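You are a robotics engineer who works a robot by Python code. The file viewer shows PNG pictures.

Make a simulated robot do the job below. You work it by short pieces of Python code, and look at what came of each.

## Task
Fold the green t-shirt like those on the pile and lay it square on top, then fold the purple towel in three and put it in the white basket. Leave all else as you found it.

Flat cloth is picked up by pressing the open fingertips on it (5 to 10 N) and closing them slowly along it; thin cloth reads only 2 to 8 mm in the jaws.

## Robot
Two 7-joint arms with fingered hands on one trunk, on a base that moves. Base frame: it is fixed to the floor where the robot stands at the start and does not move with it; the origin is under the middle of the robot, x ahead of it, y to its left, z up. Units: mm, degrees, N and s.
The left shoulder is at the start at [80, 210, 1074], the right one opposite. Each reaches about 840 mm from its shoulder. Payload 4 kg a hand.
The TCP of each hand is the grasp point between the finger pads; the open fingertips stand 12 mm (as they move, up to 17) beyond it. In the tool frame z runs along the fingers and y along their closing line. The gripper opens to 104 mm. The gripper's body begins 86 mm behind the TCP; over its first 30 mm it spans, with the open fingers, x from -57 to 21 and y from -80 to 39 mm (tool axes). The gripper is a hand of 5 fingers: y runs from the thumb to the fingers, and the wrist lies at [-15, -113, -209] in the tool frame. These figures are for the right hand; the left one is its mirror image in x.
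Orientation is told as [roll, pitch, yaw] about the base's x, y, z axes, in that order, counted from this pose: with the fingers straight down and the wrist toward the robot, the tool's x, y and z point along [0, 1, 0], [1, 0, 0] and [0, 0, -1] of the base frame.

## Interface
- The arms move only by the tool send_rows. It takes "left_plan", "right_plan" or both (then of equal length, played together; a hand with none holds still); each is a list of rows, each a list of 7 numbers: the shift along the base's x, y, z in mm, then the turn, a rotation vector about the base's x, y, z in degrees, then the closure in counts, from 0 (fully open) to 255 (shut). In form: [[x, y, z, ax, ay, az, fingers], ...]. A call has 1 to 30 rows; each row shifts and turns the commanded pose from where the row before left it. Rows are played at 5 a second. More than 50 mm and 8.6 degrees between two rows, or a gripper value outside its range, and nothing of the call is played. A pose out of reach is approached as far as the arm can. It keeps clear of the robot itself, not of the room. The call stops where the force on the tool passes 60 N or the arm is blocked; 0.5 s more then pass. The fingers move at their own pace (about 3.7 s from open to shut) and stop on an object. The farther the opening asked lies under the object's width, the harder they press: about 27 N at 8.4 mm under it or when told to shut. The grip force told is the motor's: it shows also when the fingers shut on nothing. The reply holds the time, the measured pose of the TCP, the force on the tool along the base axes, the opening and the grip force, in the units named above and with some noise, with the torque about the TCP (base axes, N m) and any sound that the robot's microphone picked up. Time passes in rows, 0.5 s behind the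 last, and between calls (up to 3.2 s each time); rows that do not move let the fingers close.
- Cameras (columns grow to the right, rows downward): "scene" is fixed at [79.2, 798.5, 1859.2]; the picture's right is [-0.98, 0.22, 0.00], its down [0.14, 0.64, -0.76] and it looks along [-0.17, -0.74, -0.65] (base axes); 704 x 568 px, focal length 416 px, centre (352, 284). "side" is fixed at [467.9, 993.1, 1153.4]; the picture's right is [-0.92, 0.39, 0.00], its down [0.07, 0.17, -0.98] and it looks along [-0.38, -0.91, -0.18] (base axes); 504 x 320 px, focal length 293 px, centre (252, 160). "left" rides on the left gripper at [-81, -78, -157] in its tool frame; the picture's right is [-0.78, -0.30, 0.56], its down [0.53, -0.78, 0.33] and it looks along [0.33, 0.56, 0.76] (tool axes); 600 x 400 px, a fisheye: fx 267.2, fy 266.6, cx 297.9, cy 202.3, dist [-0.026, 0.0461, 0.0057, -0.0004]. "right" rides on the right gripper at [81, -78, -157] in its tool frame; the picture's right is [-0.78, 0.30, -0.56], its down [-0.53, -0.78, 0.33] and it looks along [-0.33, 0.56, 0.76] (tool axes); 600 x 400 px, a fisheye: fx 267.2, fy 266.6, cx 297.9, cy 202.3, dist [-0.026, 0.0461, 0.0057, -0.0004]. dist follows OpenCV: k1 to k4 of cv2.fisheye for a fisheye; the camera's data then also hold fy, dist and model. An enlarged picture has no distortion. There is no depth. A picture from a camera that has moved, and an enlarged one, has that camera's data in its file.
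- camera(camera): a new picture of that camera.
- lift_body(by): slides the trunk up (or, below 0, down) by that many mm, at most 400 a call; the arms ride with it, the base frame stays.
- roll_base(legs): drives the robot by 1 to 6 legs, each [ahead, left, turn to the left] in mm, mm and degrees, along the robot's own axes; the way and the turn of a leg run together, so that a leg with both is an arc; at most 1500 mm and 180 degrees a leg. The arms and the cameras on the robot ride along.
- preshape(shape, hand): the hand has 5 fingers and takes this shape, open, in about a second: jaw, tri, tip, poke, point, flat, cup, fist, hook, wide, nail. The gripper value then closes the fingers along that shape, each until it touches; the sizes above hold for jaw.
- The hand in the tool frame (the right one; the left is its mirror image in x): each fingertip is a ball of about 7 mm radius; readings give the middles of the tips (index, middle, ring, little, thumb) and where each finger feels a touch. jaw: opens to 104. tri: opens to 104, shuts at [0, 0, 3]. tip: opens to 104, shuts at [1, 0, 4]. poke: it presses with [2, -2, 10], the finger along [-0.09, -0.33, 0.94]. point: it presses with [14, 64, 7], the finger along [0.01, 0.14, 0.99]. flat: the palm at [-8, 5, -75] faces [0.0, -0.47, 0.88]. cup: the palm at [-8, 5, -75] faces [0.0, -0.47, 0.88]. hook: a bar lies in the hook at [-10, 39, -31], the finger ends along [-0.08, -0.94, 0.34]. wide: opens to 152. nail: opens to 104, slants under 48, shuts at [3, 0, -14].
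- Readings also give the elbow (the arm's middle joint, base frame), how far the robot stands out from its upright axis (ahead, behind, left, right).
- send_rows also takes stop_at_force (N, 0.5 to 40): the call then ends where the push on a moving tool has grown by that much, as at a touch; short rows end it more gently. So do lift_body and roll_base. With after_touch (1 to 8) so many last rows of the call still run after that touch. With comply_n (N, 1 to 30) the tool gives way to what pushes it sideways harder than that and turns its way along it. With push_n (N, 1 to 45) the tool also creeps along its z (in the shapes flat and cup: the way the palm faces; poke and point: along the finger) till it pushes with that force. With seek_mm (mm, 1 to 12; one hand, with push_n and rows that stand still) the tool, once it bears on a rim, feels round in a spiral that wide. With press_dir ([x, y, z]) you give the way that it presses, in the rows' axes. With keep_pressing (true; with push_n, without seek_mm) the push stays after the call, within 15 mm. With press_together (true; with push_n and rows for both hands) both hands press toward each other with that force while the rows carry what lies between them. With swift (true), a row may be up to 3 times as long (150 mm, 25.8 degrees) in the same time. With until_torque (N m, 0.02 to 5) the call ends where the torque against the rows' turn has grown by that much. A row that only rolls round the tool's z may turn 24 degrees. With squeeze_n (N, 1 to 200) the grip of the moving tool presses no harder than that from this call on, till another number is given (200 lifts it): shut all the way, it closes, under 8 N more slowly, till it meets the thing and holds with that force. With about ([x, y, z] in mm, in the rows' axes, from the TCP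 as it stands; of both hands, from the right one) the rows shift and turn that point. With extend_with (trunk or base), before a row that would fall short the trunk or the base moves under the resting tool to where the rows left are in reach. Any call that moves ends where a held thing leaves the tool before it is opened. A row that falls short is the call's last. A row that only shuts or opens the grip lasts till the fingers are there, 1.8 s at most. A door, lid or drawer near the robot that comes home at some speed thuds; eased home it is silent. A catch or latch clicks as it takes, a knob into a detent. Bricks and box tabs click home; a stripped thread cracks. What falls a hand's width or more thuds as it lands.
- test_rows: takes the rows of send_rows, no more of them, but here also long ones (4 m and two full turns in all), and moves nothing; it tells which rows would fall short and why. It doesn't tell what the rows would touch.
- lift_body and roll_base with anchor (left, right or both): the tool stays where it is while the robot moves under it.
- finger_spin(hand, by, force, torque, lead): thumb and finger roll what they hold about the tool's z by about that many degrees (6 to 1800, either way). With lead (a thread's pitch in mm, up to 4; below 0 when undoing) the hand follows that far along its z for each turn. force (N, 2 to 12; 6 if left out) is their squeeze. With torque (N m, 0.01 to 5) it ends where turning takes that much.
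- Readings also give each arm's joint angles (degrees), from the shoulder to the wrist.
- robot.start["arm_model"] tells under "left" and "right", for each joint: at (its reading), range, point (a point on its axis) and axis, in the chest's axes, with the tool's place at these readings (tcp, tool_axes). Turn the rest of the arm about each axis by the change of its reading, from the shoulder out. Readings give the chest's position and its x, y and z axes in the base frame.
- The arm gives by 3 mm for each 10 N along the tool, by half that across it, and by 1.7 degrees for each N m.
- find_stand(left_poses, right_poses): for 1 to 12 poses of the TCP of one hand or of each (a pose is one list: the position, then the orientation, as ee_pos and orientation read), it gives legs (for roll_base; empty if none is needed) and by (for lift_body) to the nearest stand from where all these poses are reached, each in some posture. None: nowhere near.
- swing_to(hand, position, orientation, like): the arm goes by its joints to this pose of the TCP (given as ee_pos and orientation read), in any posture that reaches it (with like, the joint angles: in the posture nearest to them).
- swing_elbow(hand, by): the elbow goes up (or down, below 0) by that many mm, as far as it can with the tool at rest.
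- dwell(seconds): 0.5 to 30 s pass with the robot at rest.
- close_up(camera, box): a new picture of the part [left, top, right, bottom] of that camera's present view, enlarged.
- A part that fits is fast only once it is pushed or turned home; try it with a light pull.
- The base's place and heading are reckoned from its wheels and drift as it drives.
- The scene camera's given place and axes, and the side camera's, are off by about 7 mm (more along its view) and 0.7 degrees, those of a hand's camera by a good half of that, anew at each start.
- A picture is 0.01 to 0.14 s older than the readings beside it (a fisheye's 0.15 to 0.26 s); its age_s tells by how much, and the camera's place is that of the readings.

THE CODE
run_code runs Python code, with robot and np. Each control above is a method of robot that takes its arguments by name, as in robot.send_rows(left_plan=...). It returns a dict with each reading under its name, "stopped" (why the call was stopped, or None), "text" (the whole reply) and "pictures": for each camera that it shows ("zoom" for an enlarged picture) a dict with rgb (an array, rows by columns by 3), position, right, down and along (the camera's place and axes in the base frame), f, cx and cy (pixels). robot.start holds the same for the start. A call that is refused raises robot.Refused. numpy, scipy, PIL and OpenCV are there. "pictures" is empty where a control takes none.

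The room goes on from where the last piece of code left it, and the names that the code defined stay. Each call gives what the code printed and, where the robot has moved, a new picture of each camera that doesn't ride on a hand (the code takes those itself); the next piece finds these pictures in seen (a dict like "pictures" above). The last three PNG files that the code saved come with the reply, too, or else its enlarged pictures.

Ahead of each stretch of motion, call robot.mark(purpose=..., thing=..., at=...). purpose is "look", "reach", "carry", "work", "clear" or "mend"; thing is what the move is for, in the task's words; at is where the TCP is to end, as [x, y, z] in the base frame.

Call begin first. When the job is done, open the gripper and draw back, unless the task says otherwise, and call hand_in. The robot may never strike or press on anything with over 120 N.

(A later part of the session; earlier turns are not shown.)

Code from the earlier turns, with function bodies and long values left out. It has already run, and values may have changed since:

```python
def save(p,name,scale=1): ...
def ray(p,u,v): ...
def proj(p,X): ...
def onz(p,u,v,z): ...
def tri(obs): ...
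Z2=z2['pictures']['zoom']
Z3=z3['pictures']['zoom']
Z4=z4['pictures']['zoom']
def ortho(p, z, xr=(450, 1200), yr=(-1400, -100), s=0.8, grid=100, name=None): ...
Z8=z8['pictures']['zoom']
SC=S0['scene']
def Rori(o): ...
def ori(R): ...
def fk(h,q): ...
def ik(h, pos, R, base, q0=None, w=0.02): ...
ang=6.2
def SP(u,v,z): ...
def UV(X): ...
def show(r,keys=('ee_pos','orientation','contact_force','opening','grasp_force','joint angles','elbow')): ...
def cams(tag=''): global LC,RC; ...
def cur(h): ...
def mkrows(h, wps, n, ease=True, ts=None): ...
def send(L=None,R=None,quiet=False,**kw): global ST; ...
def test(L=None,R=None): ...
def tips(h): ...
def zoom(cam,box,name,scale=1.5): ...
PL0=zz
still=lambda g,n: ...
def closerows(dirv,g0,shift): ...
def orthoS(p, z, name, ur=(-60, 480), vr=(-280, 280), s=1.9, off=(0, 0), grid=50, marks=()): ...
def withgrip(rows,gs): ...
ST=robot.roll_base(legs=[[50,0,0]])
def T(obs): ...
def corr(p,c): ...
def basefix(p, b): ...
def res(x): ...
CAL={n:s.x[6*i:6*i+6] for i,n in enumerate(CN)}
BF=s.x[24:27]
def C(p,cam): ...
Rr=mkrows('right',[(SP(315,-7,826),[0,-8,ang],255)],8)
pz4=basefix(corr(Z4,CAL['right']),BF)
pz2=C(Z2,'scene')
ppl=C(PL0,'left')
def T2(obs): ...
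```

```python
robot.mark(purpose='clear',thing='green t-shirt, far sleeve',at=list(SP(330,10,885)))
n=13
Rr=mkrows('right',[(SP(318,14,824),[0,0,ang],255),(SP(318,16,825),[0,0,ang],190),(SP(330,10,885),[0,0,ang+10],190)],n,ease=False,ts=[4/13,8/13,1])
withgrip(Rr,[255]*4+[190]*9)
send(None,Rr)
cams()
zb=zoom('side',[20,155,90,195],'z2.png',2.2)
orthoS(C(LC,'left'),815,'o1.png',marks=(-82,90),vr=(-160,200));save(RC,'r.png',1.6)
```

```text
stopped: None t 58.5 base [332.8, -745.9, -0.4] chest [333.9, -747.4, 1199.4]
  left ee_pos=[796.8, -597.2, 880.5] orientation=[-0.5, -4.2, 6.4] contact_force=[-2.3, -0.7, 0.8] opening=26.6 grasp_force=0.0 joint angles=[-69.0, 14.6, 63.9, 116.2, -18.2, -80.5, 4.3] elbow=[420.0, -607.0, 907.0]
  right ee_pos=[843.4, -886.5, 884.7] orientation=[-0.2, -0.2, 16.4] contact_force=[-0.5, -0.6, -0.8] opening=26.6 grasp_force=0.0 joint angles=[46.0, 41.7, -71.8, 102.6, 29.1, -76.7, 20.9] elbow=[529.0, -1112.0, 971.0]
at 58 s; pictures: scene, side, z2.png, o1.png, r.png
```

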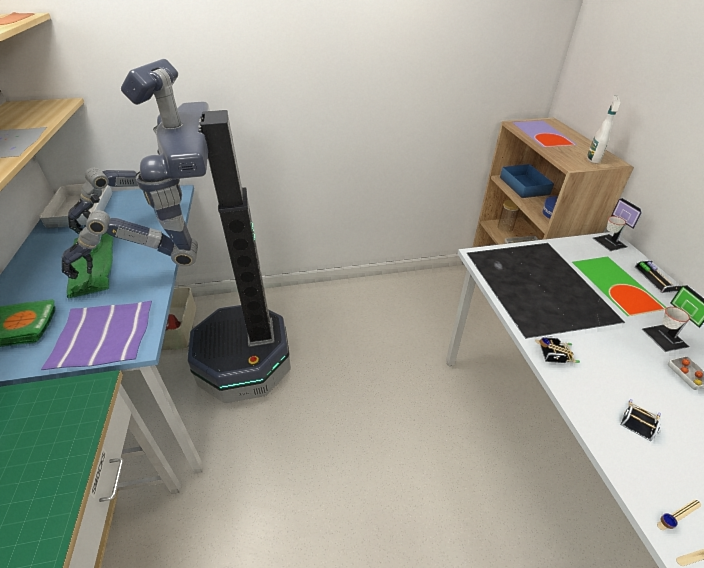

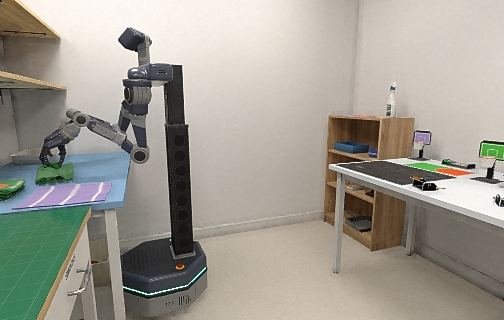

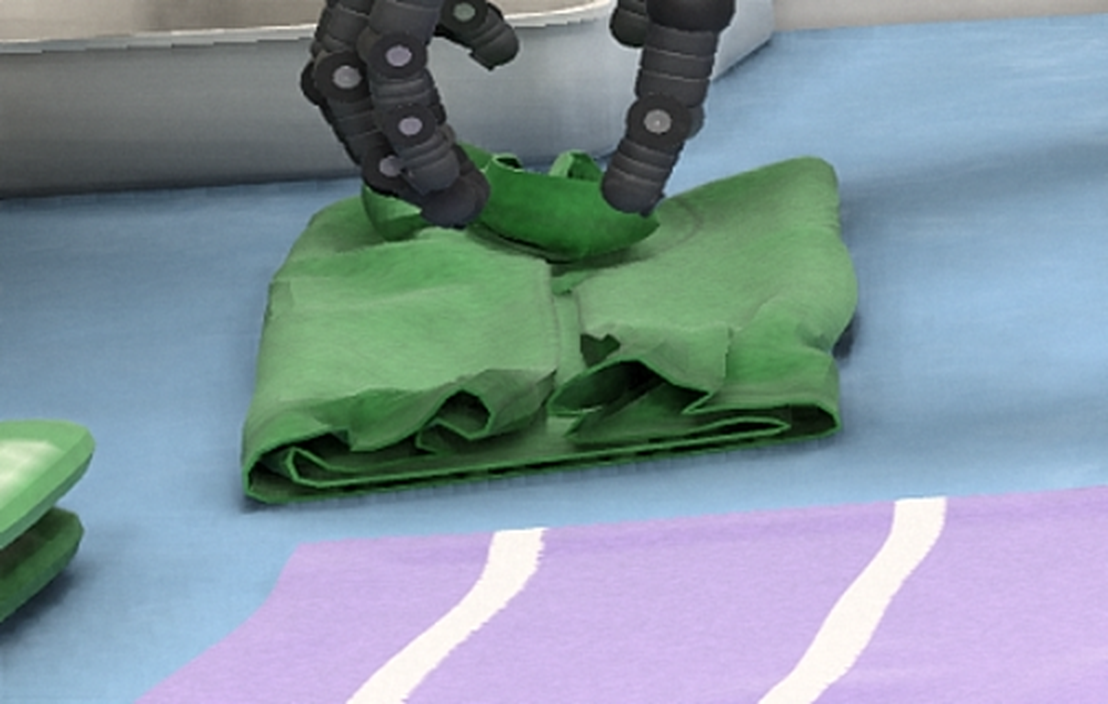

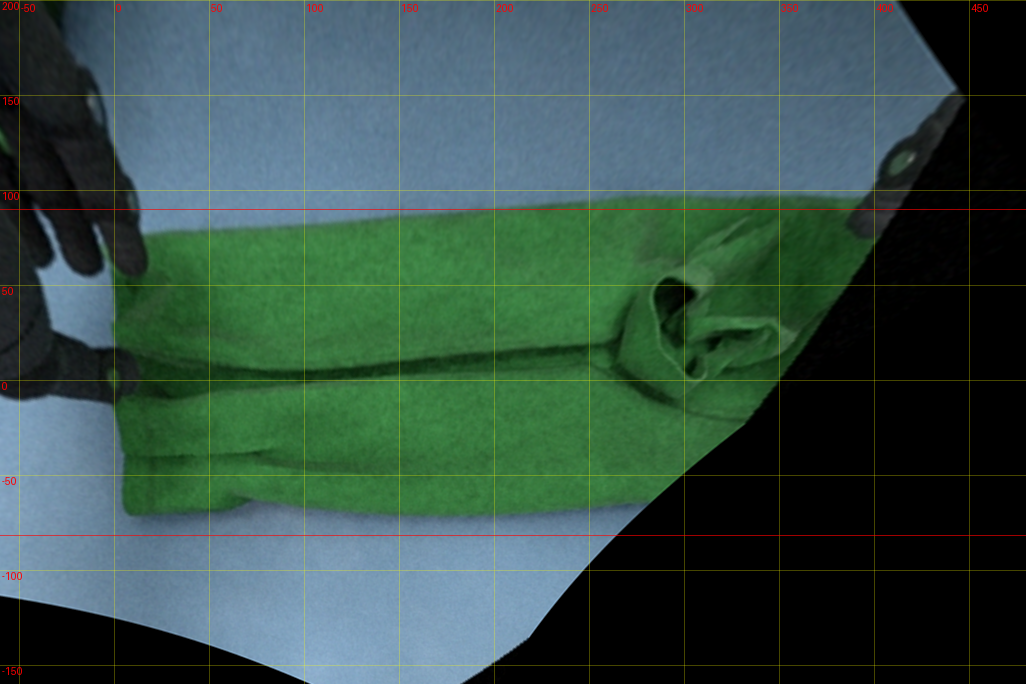

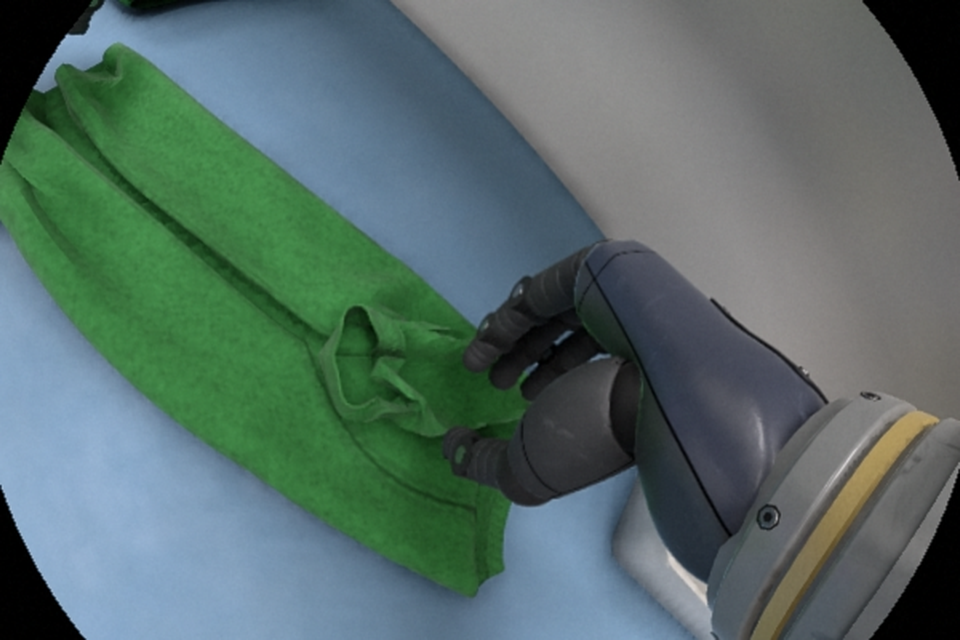

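```python
za=zoom('right',[180,160,320,300],'z.png')
zz=zoom('left',[470,20,600,170],'z2.png')
orthoS(C(RC,'right'),815,'o1.png',marks=(-82,90),vr=(-160,200))
```

```text
at 58 s; pictures: z.png, z2.png, o1.png
```

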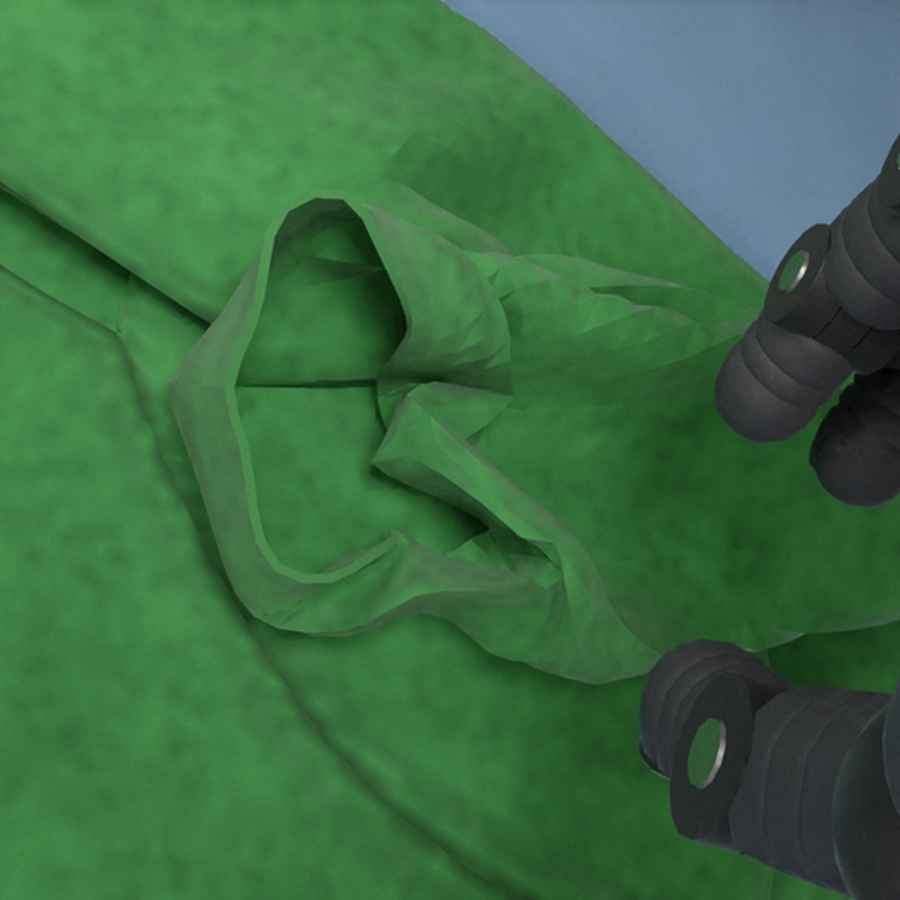

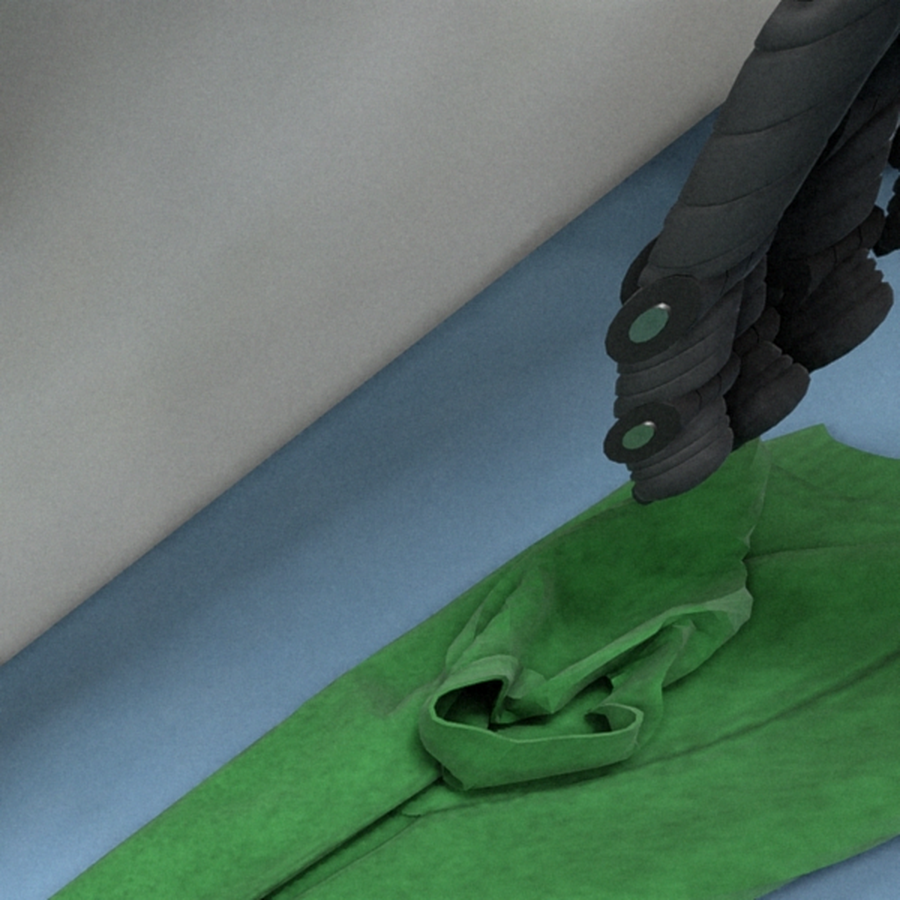

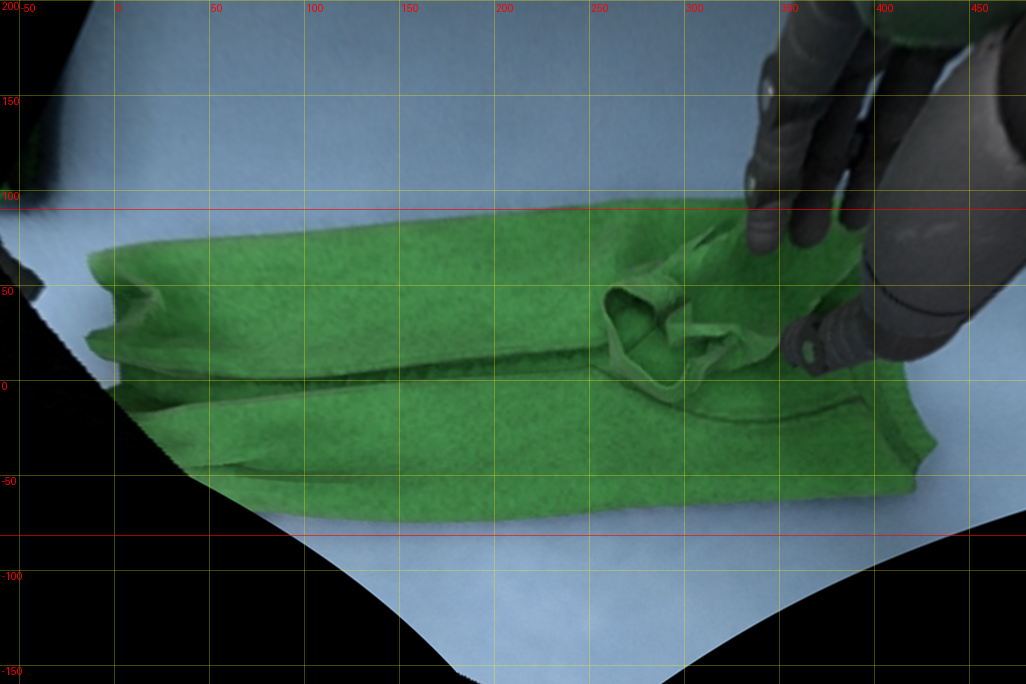

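```python
cz=C(zz,'left');ca=C(za,'right')
print('rim far',T([(cz,470/1.5,682/1.5),(ca,335/1.5,197/1.5)]))
print('rim left',T([(cz,430/1.5,712/1.5),(ca,278/1.5,222/1.5)]))
print('rim near corner',T([(cz,641/1.5,712/1.5),(ca,322/1.5,580/1.5)]))
print('rim near mid',T([(cz,515/1.5,741/1.5),(ca,236/1.5,385/1.5)]))
print('base near',T([(cz,463/1.5,790/1.5),(ca,170/1.5,390/1.5)]))
print('far wall notch',T([(cz,553/1.5,710/1.5),(ca,374/1.5,462/1.5)]))
print('shoulder edge end',T([(cz,750/1.5,605/1.5),(ca,610/1.5,680/1.5)]))
print('pit',T([(cz,405/1.5,815/1.5),(ca,118/1.5,332/1.5)]))
```

```text
rim far ([262.0, 20.0], np.float64(863.6), [1.1, 1.1])
rim left ([258.0, 23.0], np.float64(849.9), [2.5, 2.5])
rim near corner ([295.0, -8.0], np.float64(834.4), [0.8, 0.8])
rim near mid ([269.0, 4.0], np.float64(839.2), [0.4, 0.4])
base near ([263.0, 7.0], np.float64(815.5), [1.4, 1.4])
far wall notch ([292.0, 13.0], np.float64(827.8), [0.6, 0.6])
shoulder edge end ([341.0, 10.0], np.float64(827.9), [0.8, 0.8])
pit ([251.0, 15.0], np.float64(803.8), [2.5, 2.5])
at 58 s; pictures: none, as the robot has not moved
```

```python
robot.mark(purpose='mend',thing='green t-shirt, standing cuff of the far sleeve',at=list(SP(274,-25,826)))
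Rr=mkrows('right',[(SP(284,13,872),[0,0,ang+3],128),(SP(277,14,852),[0,0,ang],128),(SP(277,14,833),[0,0,ang],128)],8)
withgrip(Rr,[128]*8)
rows=[[0,0,0,0,0,0,g] for g in (143,158,173,188,203,217,255,255,255,255,255)]
send(None,Rr+rows)
za=zoom('right',[200,150,370,320],'z.png')
print(ST['right_fingertips'])
if ST['right_opening']>1.5:
    Rr=mkrows('right',[(SP(276,-5,834),[0,-12,ang],255),(SP(274,-25,825),[0,-25,ang],255)],7)
    send(None,Rr)
cams()
zb=zoom('side',[20,155,90,195],'z2.png',2.2)
orthoS(C(LC,'left'),815,'o1.png',marks=(-65,95),vr=(-160,200));save(RC,'r.png',1.6)
```

```text
stopped: None t 63.6 base [332.8, -745.9, -0.4] chest [333.9, -747.1, 1199.4]
  left ee_pos=[796.8, -597.0, 880.5] orientation=[-0.5, -4.2, 6.5] contact_force=[-2.4, -0.7, 0.9] opening=26.6 grasp_force=0.1 joint angles=[-69.0, 14.6, 63.9, 116.2, -18.2, -80.5, 4.3] elbow=[420.0, -607.0, 907.0]
  right ee_pos=[841.0, -833.8, 833.4] orientation=[0.1, 0.2, 6.0] contact_force=[1.5, -1.1, 0.4] opening=2.1 grasp_force=27.1 joint angles=[35.5, 36.5, -75.6, 96.8, 12.9, -75.5, 40.4] elbow=[539.0, -1076.0, 956.0]
[[6.1, 9.8, 4.7], [-10.9, 5.1, 2.2], [-27.9, 2.3, 1.4], [-41.2, 4.6, -12.9], [1.5, 3.8, -2.0]]
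stopped: None t 65.6 base [332.8, -745.9, -0.4] chest [333.1, -747.2, 1199.0]
  left ee_pos=[796.6, -597.1, 880.5] orientation=[-0.5, -4.2, 6.4] contact_force=[-2.1, -0.6, 0.7] opening=26.6 grasp_force=0.0 joint angles=[-68.9, 14.8, 63.8, 116.1, -18.2, -80.5, 4.2] elbow=[421.0, -608.0, 907.0]
  right ee_pos=[802.4, -835.6, 824.9] orientation=[-0.1, -25.2, 6.0] contact_force=[2.5, -1.1, 0.7] opening=0.0 grasp_force=26.9 joint angles=[81.9, 23.6, -125.0, 107.9, -29.2, -49.8, 57.4] elbow=[410.0, -1089.0, 929.0]
at 67 s; pictures: scene, side, z2.png, o1.png, r.png
```

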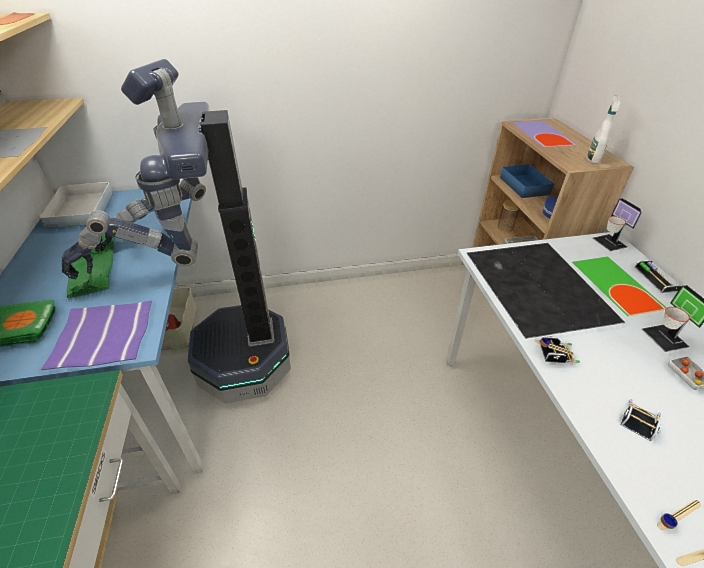

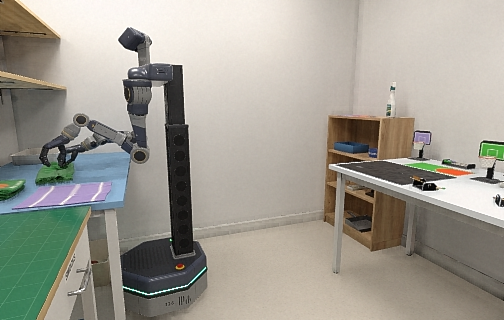

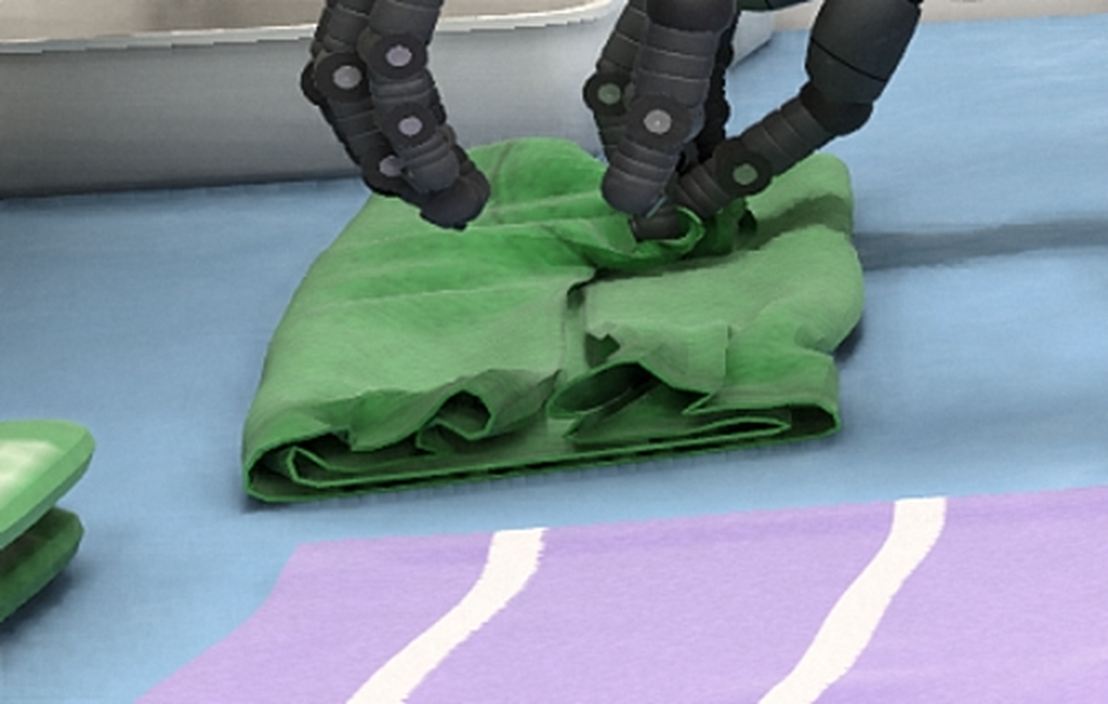

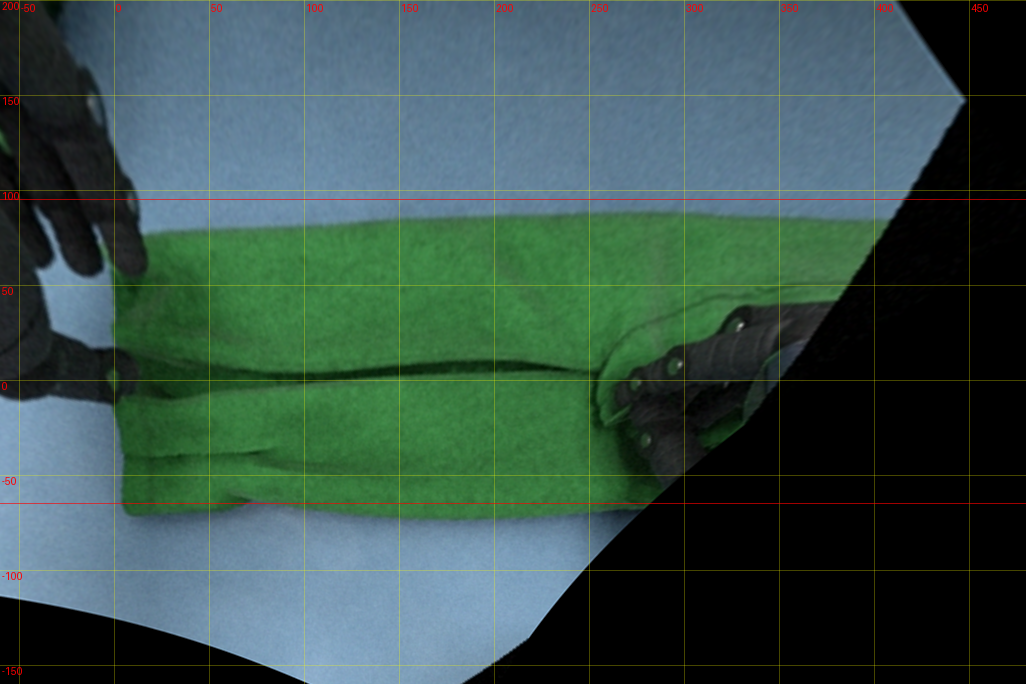

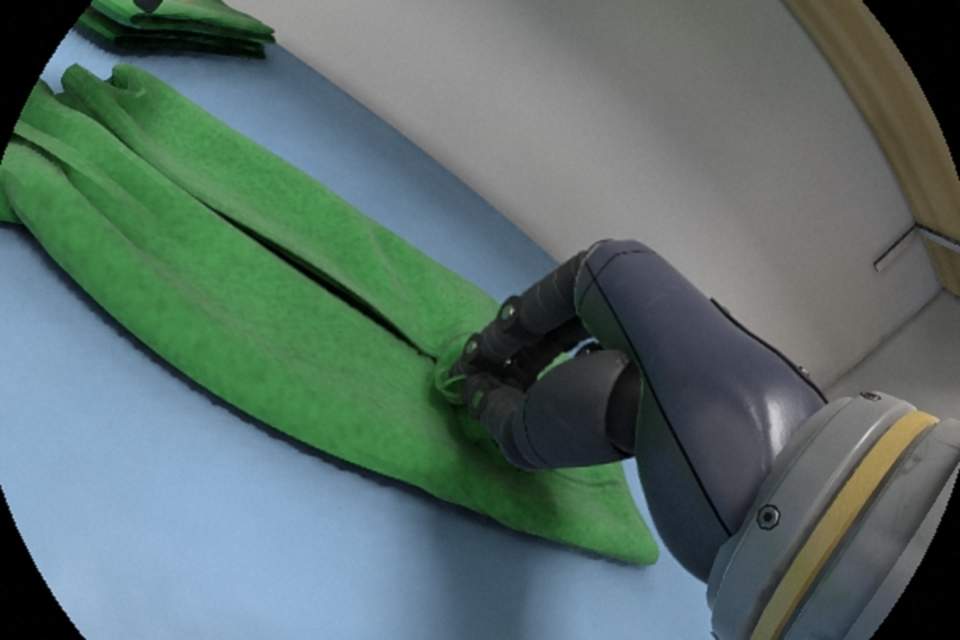

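```python
def chk(h,poses,base,q=None):
    q=np.array(ST[h+'_joint angles']) if q is None else q
    for p,o in poses:
        q,e,pts=ik(h,p,Rori(o),base,q)
        print('  ',h,np.round(p),o,'err',round(e,1),q.round(),'elbow',pts[3].round(),'wrist',pts[5].round())
    return q
base=(333,-747,-0.4,1199)
Y=98
q=chk('right',[(SP(280,-20,880),[0,-10,20]),(SP(150,0,890),[0,0,60]),(SP(30,0,815),[0,0,Y]),(SP(30,0,815),[0,10,Y]),(SP(215,8,990),[0,-5,Y]),(SP(397,15,840),[0,-25,Y]),(SP(440,15,840),[0,-10,Y]),(SP(235,10,820),[0,20,Y]),(SP(400,10,1040),[0,-30,Y]),(SP(300,10,1070),[0,-45,60])],base)
for base2 in [(280,-500,0,1199),(270,-420,0,1199),(300,-520,10,1199),(333,-600,0,1199)]:
    print(base2)
    chk('right',[([1060,-425,1075],[0,-45,0]),([900,-425,860],[0,-45,0]),([900,-425,860],[0,-30,0])],base2,q)
```

```text
right [ 808. -841.  880.] [0, -10, 20] err 0.0 [ 56.  49. -97. 112.  20. -62.  41.] elbow [  520. -1156.  1005.] wrist [ 674. -905. 1066.]
   right [ 814. -709.  890.] [0, 0, 60] err 0.0 [ 24.  62. -82.  89.  61. -60.   1.] elbow [  641. -1083.  1056.] wrist [ 770. -815. 1099.]
   right [ 801. -590.  815.] [0, 0, 98] err 0.0 [ -6.  59. -71.  51.  84. -60. -54.] elbow [ 665. -950. 1042.] wrist [ 831. -700. 1024.]
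   right [ 801. -590.  815.] [0, 10, 98] err 0.0 [-12.  64. -74.  47.  80. -64. -47.] elbow [ 676. -922. 1065.] wrist [ 826. -662. 1041.]
   right [ 829. -773.  990.] [0, -5, 98] err 0.0 [ 24.  68. -61.  74.  95. -86. -55.] elbow [  652. -1086.  1079.] wrist [ 862. -901. 1189.]
   right [ 855. -953.  840.] [0, -25, 98] err 0.0 [  35.   57.  -54.   32.  103.  -99. -108.] elbow [  601. -1109.  1027.] wrist [  897. -1140.   982.]
   right [ 860. -996.  840.] [0, -10, 98] err 0.0 [  39.   60.  -59.   41.   94.  -96. -103.] elbow [  595. -1130.  1040.] wrist [  896. -1140.  1026.]
   right [ 833. -793.  820.] [0, 20, 98] err 0.0 [ 15.  58. -71.  65.  67. -82. -56.] elbow [  645. -1042.  1035.] wrist [ 853. -825. 1055.]
   right [ 851. -957. 1040.] [0, -30, 98] err 0.0 [  37.   65.  -38.   51.  107. -111.  -80.] elbow [  613. -1128.  1061.] wrist [  894. -1155.  1165.]
   right [ 840. -857. 1070.] [0, -45, 60] err 0.0 [ 42.  33. -31. 101.  86. -73. -46.] elbow [  513. -1063.   939.] wrist [  739. -1062.  1138.]
(280, -500, 0, 1199)
   right [1060 -425 1075] [0, -45, 0] err 0.0 [-13.  71. -53.  41. -22. -48.  72.] elbow [ 634. -661. 1091.] wrist [ 832. -440. 1143.]
   right [ 900 -425  860] [0, -45, 0] err 0.0 [ -6.  39. -69.  62. -50. -61.  97.] elbow [ 542. -709.  962.] wrist [ 672. -440.  928.]
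   right [ 900 -425  860] [0, -30, 0] err 0.0 [ -6.  43. -63.  65. -27. -62.  79.] elbow [ 558. -707.  975.] wrist [ 697. -440.  984.]
(270, -420, 0, 1199)
   right [1060 -425 1075] [0, -45, 0] err 0.0 [ -6.  62. -38.  52. -25. -42.  56.] elbow [ 607. -615. 1047.] wrist [ 832. -440. 1143.]
   right [ 900 -425  860] [0, -45, 0] err 0.0 [  2.  23. -48.  72. -63. -43.  84.] elbow [ 455. -648.  919.] wrist [ 672. -440.  928.]
   right [ 900 -425  860] [0, -30, 0] err 0.0 [  2.  30. -47.  75. -32. -51.  61.] elbow [ 486. -648.  934.] wrist [ 697. -440.  984.]
(300, -520, 10, 1199)
   right [1060 -425 1075] [0, -45, 0] err 0.0 [ -1.  62. -47.  59. -27. -57.  65.] elbow [ 669. -675. 1047.] wrist [ 832. -440. 1143.]
   right [ 900 -425  860] [0, -45, 0] err 0.0 [  4.  29. -65.  72. -57. -65.  91.] elbow [ 553. -716.  934.] wrist [ 672. -440.  928.]
   right [ 900 -425  860] [0, -30, 0] err 0.0 [  3.  34. -59.  76. -34. -68.  75.] elbow [ 572. -711.  945.] wrist [ 697. -440.  984.]
(333, -600, 0, 1199)
   right [1060 -425 1075] [0, -45, 0] err 0.1 [-27.  75. -58.  34. -22. -56.  80.] elbow [ 675. -695. 1111.] wrist [ 832. -440. 1143.]
   right [ 900 -425  860] [0, -45, 0] err 0.0 [-27.  47. -71.  50. -40. -74. 103.] elbow [ 611. -728.  990.] wrist [ 672. -440.  928.]
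   right [ 900 -425  860] [0, -30, 0] err 0.0 [-25.  50. -64.  55. -24. -72.  88.] elbow [ 621. -731.  999.] wrist [ 697. -440.  984.]
at 67 s; pictures: none, as the robot has not moved
```

```python
robot.mark(purpose='clear',thing='green t-shirt, far sleeve',at=list(SP(200,-5,895)))
n=14
Rr=mkrows('right',[(SP(274,-24,829),[0,-22,ang],190),(SP(268,-32,858),[0,-12,ang+8],170),(SP(200,-5,895),[0,0,45],150)],n,ease=False,ts=[4/14,8/14,1])
withgrip(Rr,[190]*7+[170,160]+[150]*5)
Lr=mkrows('left',[([745,-480,905],[0,0,-12],190),([670,-340,900],[0,0,-35],190)],n)
t=robot.test_rows(left_plan=Lr,right_plan=Rr);print(t['text'][:100])
if 'every row is in reach' in t['text']:
    send(Lr,Rr)
cams()
zs=zoom('scene',[55,215,145,305],'z.png')
```

```text
every row is in reach
left fingertips at the last pose, as now bent (base frame): [[683.0, -356.0, 8
stopped: None t 70.9 base [332.8, -745.9, -0.4] chest [333.8, -746.0, 1199.2]
  left ee_pos=[670.6, -340.1, 899.5] orientation=[0.0, 0.1, -34.8] contact_force=[-0.5, -0.4, -0.6] opening=26.6 grasp_force=0.0 joint angles=[75.7, 23.3, -20.8, 104.7, 51.5, -115.3, -62.6] elbow=[433.0, -437.0, 916.0]
  right ee_pos=[814.8, -759.1, 894.5] orientation=[0.2, 0.1, 45.3] contact_force=[0.2, -0.4, -0.6] opening=41.4 grasp_force=0.0 joint angles=[30.1, 49.7, -73.3, 97.9, 44.4, -71.2, 9.3] elbow=[593.0, -1089.0, 1001.0]
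at 71 s; pictures: scene, side, l.png, r.png, z.png
```

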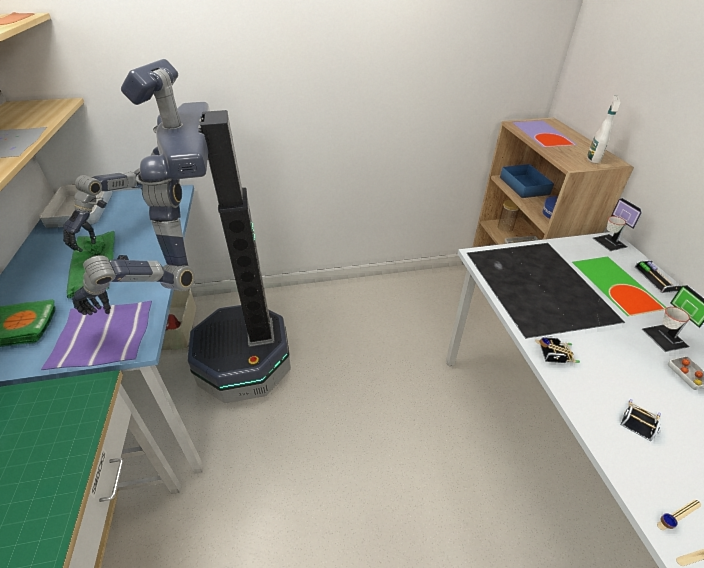

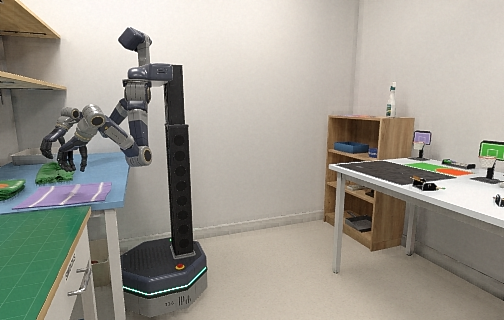

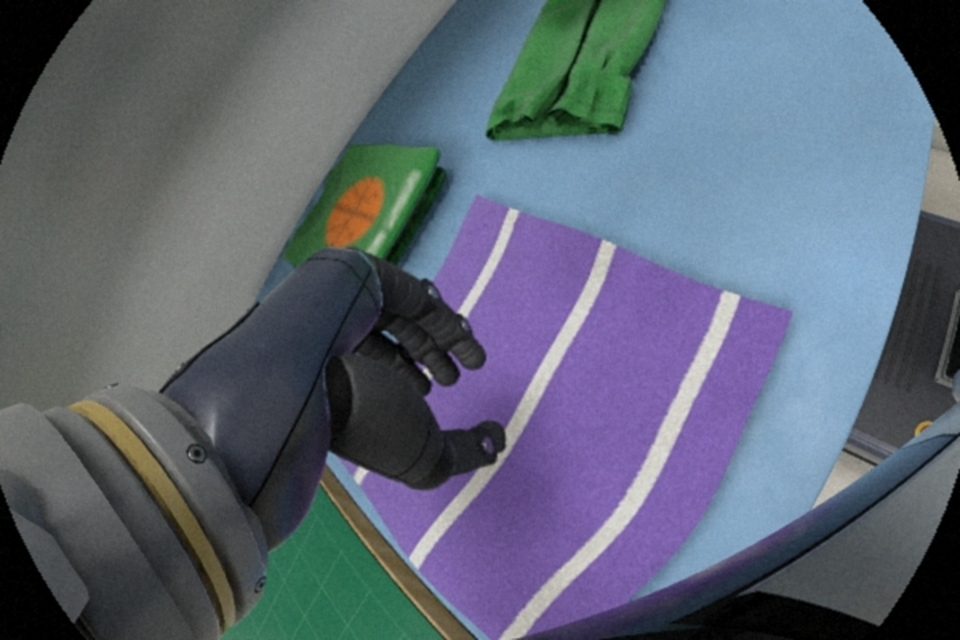

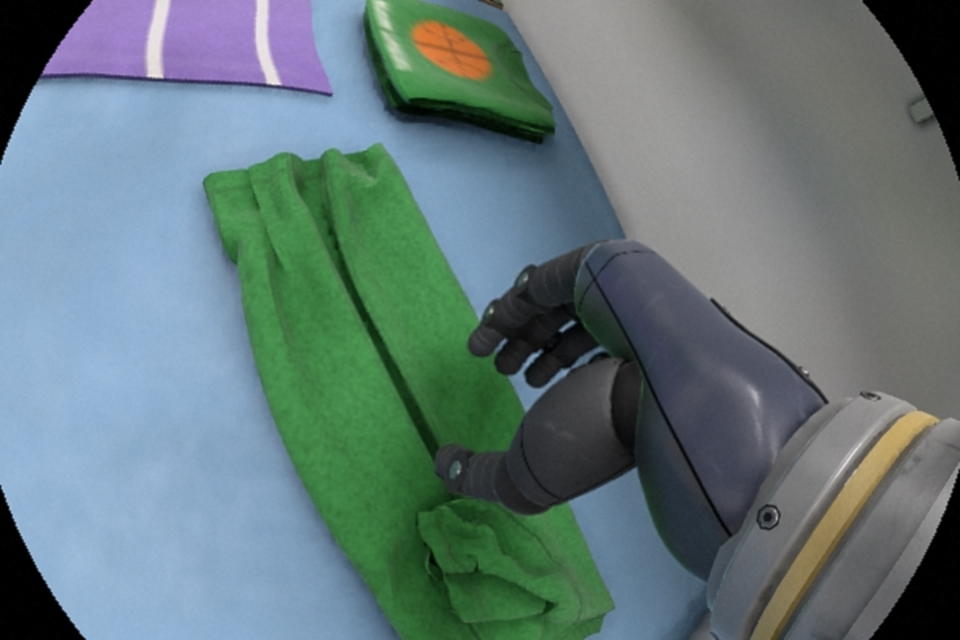

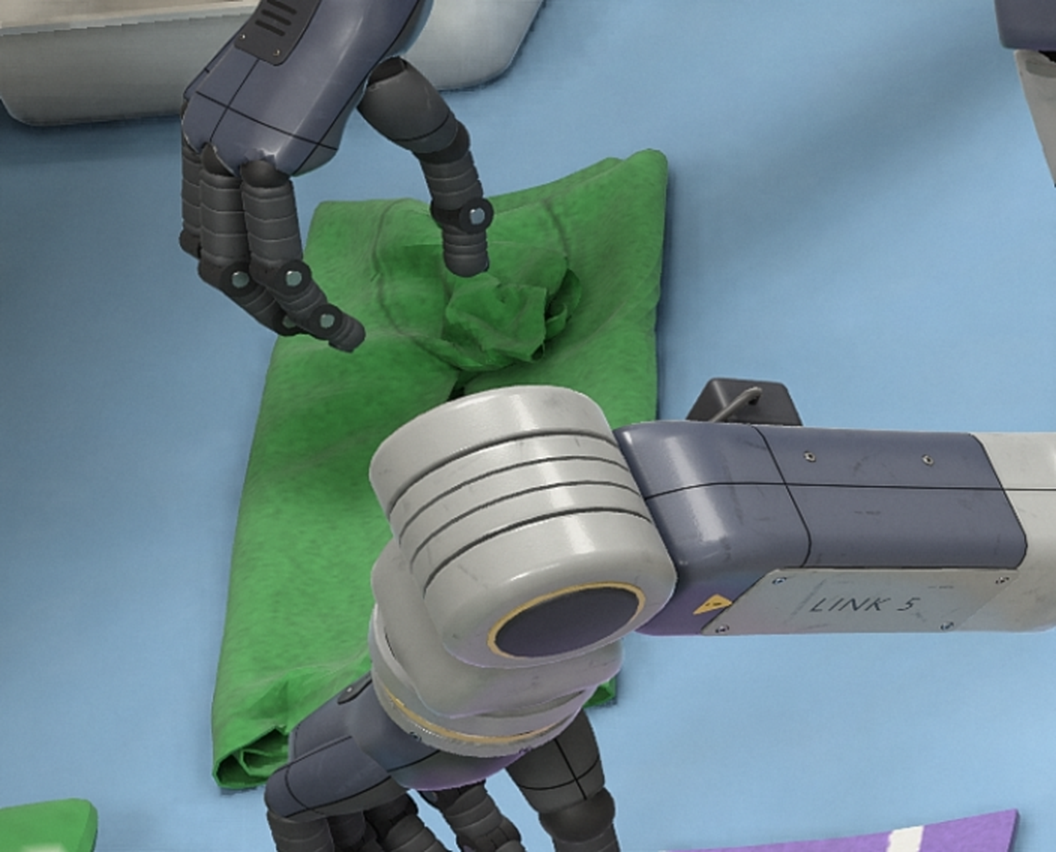

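```python
orthoS(C(RC,'right'),812,'o1.png',marks=(-70,87),vr=(-160,200));orthoS(C(zs,'scene'),812,'o2.png',marks=(-70,87),vr=(-160,200))
zb=zoom('side',[20,155,90,195],'z2.png',2.2)
print('shelf top corner',T2([(C(SC,'scene'),83,99),(C(Z8,'side'),236/2,309/2)]))
print('shelf underside corner', onz(C(Z8,'side'),236/2,319/2,1255), onz(C(Z8,'side'),236/2,319/2,1245))
```

```text
shelf top corner ([832.7, -1405.4, 1269.6], [1.5, 1.5])
shelf underside corner [  847.80871269 -1485.40260004  1255.        ] [  812.44352461 -1247.45944113  1245.        ]
at 71 s; pictures: o1.png, o2.png, z2.png
```

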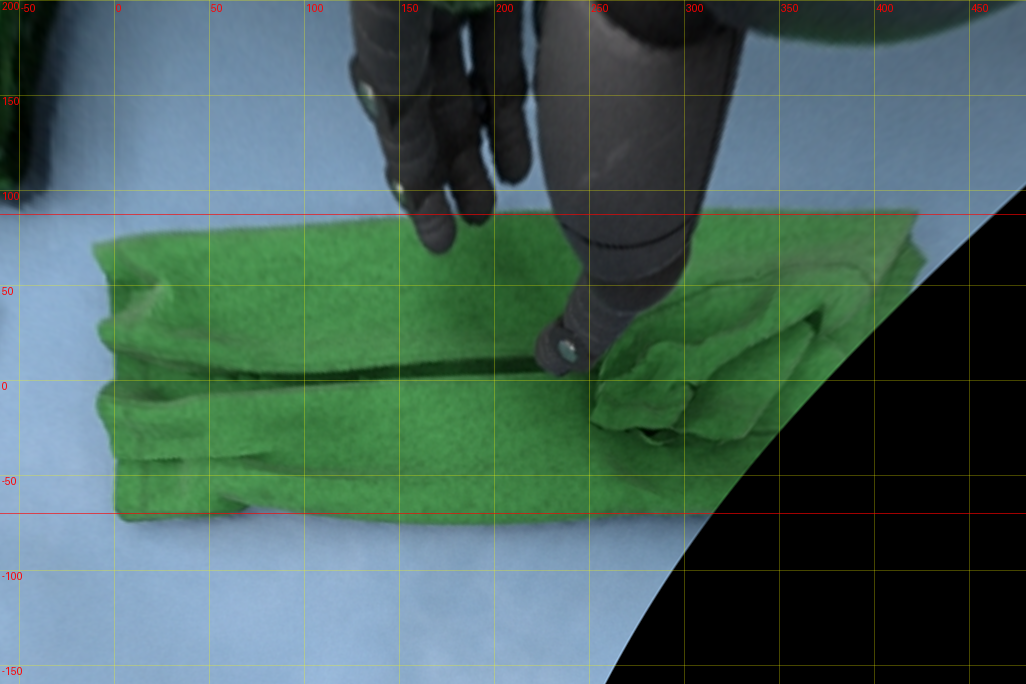

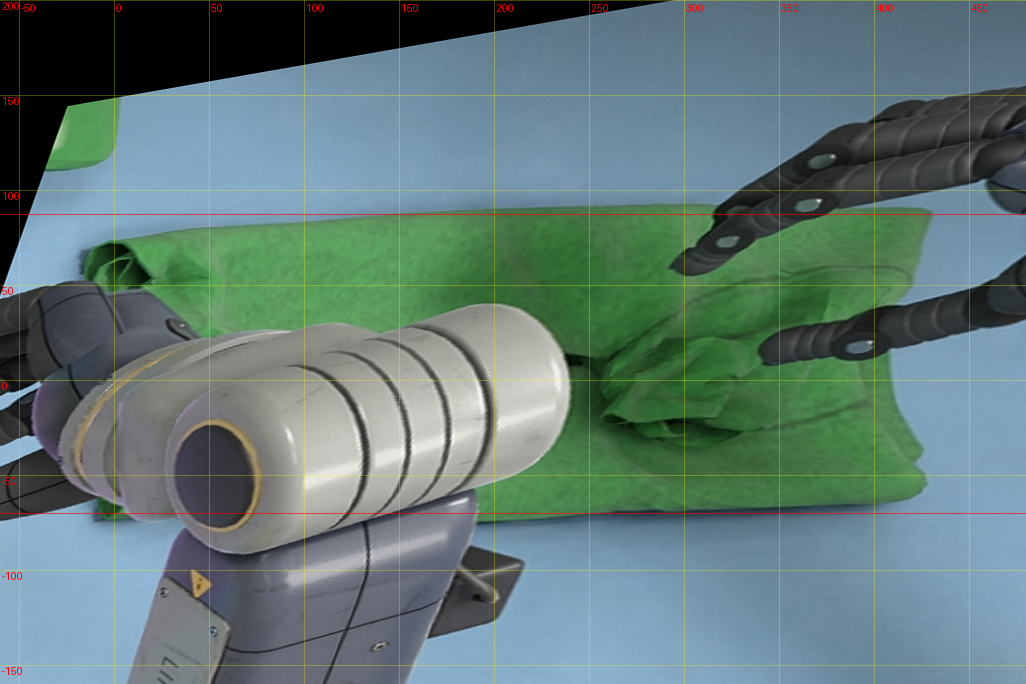

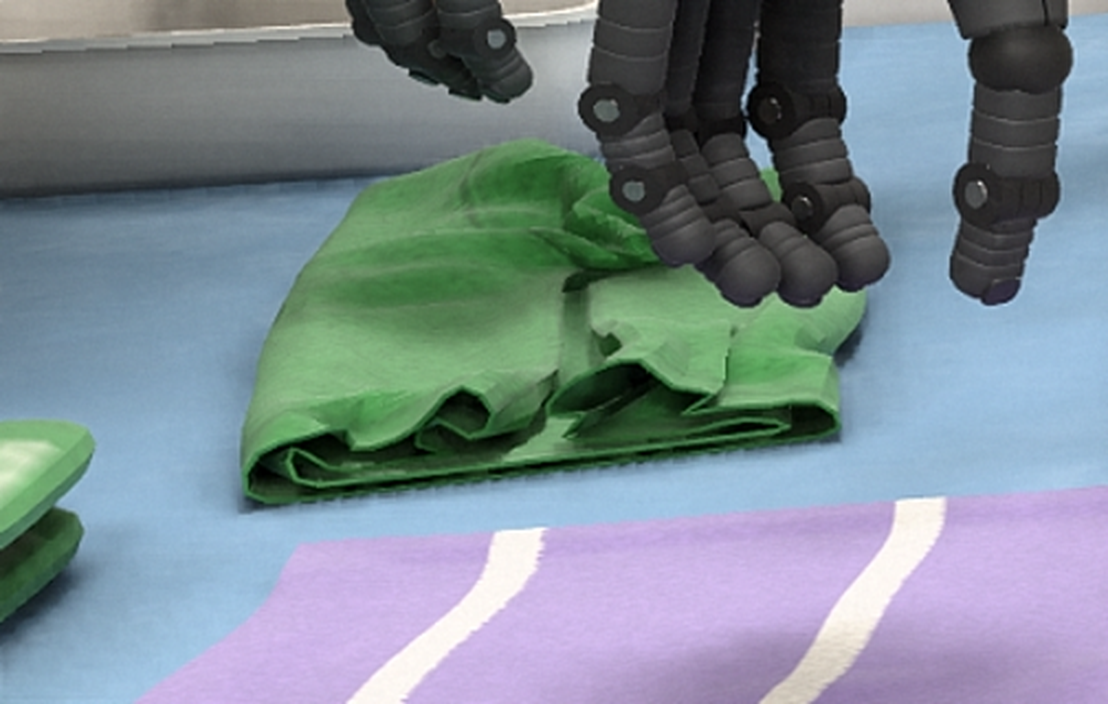

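```python
Y=97.8
robot.mark(purpose='reach',thing='green t-shirt, middle of the hem',at=list(SP(31,-1,815)))
Rr=mkrows('right',[(SP(90,-2,885),[0,0,80],150),(SP(36,-1,852),[0,0,Y-1],150),(SP(31,-1,820),[0,0,Y],150)],12,ts=[.45,.78,1])
t=robot.test_rows(right_plan=Rr);print(t['text'][:100])
if 'every row is in reach' in t['text']:
    send(None,Rr)
    send(None,still(150,6),push_n=7)
cams()
za=zoom('right',[200,130,400,330],'z.png')
zb=zoom('side',[20,155,90,195],'z2.png',2.2)
```

```text
every row is in reach
right fingertips at the last pose, as now bent (base frame): [[790.0, -563.0, 
stopped: None t 73.7 base [332.8, -745.9, -0.4] chest [334.1, -745.2, 1199.3]
  left ee_pos=[670.6, -339.7, 899.3] orientation=[-0.1, 0.1, -34.8] contact_force=[-0.6, -0.4, -0.5] opening=26.6 grasp_force=0.1 joint angles=[75.8, 23.3, -20.8, 104.8, 51.5, -115.3, -62.7] elbow=[433.0, -438.0, 916.0]
  right ee_pos=[799.2, -590.8, 820.0] orientation=[-0.2, 0.3, 97.7] contact_force=[-0.2, -2.0, 2.8] opening=41.4 grasp_force=0.1 joint angles=[-6.3, 57.6, -66.3, 53.6, 78.8, -62.2, -52.3] elbow=[659.0, -951.0, 1032.0]
stopped: None t 75.4 base [332.8, -745.9, -0.4] chest [333.8, -745.4, 1199.4]
  left ee_pos=[670.5, -339.8, 899.4] orientation=[0.0, 0.1, -34.8] contact_force=[-0.6, -0.4, -0.6] opening=26.6 grasp_force=0.0 joint angles=[75.7, 23.3, -20.8, 104.8, 51.5, -115.3, -62.7] elbow=[433.0, -438.0, 917.0]
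  right ee_pos=[799.5, -590.4, 814.3] orientation=[-0.2, 0.1, 97.6] contact_force=[1.8, 0.2, 5.8] opening=41.9 grasp_force=0.1 joint angles=[-6.6, 57.1, -66.2, 52.8, 78.8, -61.6, -53.1] elbow=[657.0, -950.0, 1030.0]
at 75 s; pictures: scene, side, r.png, z.png, z2.png
```

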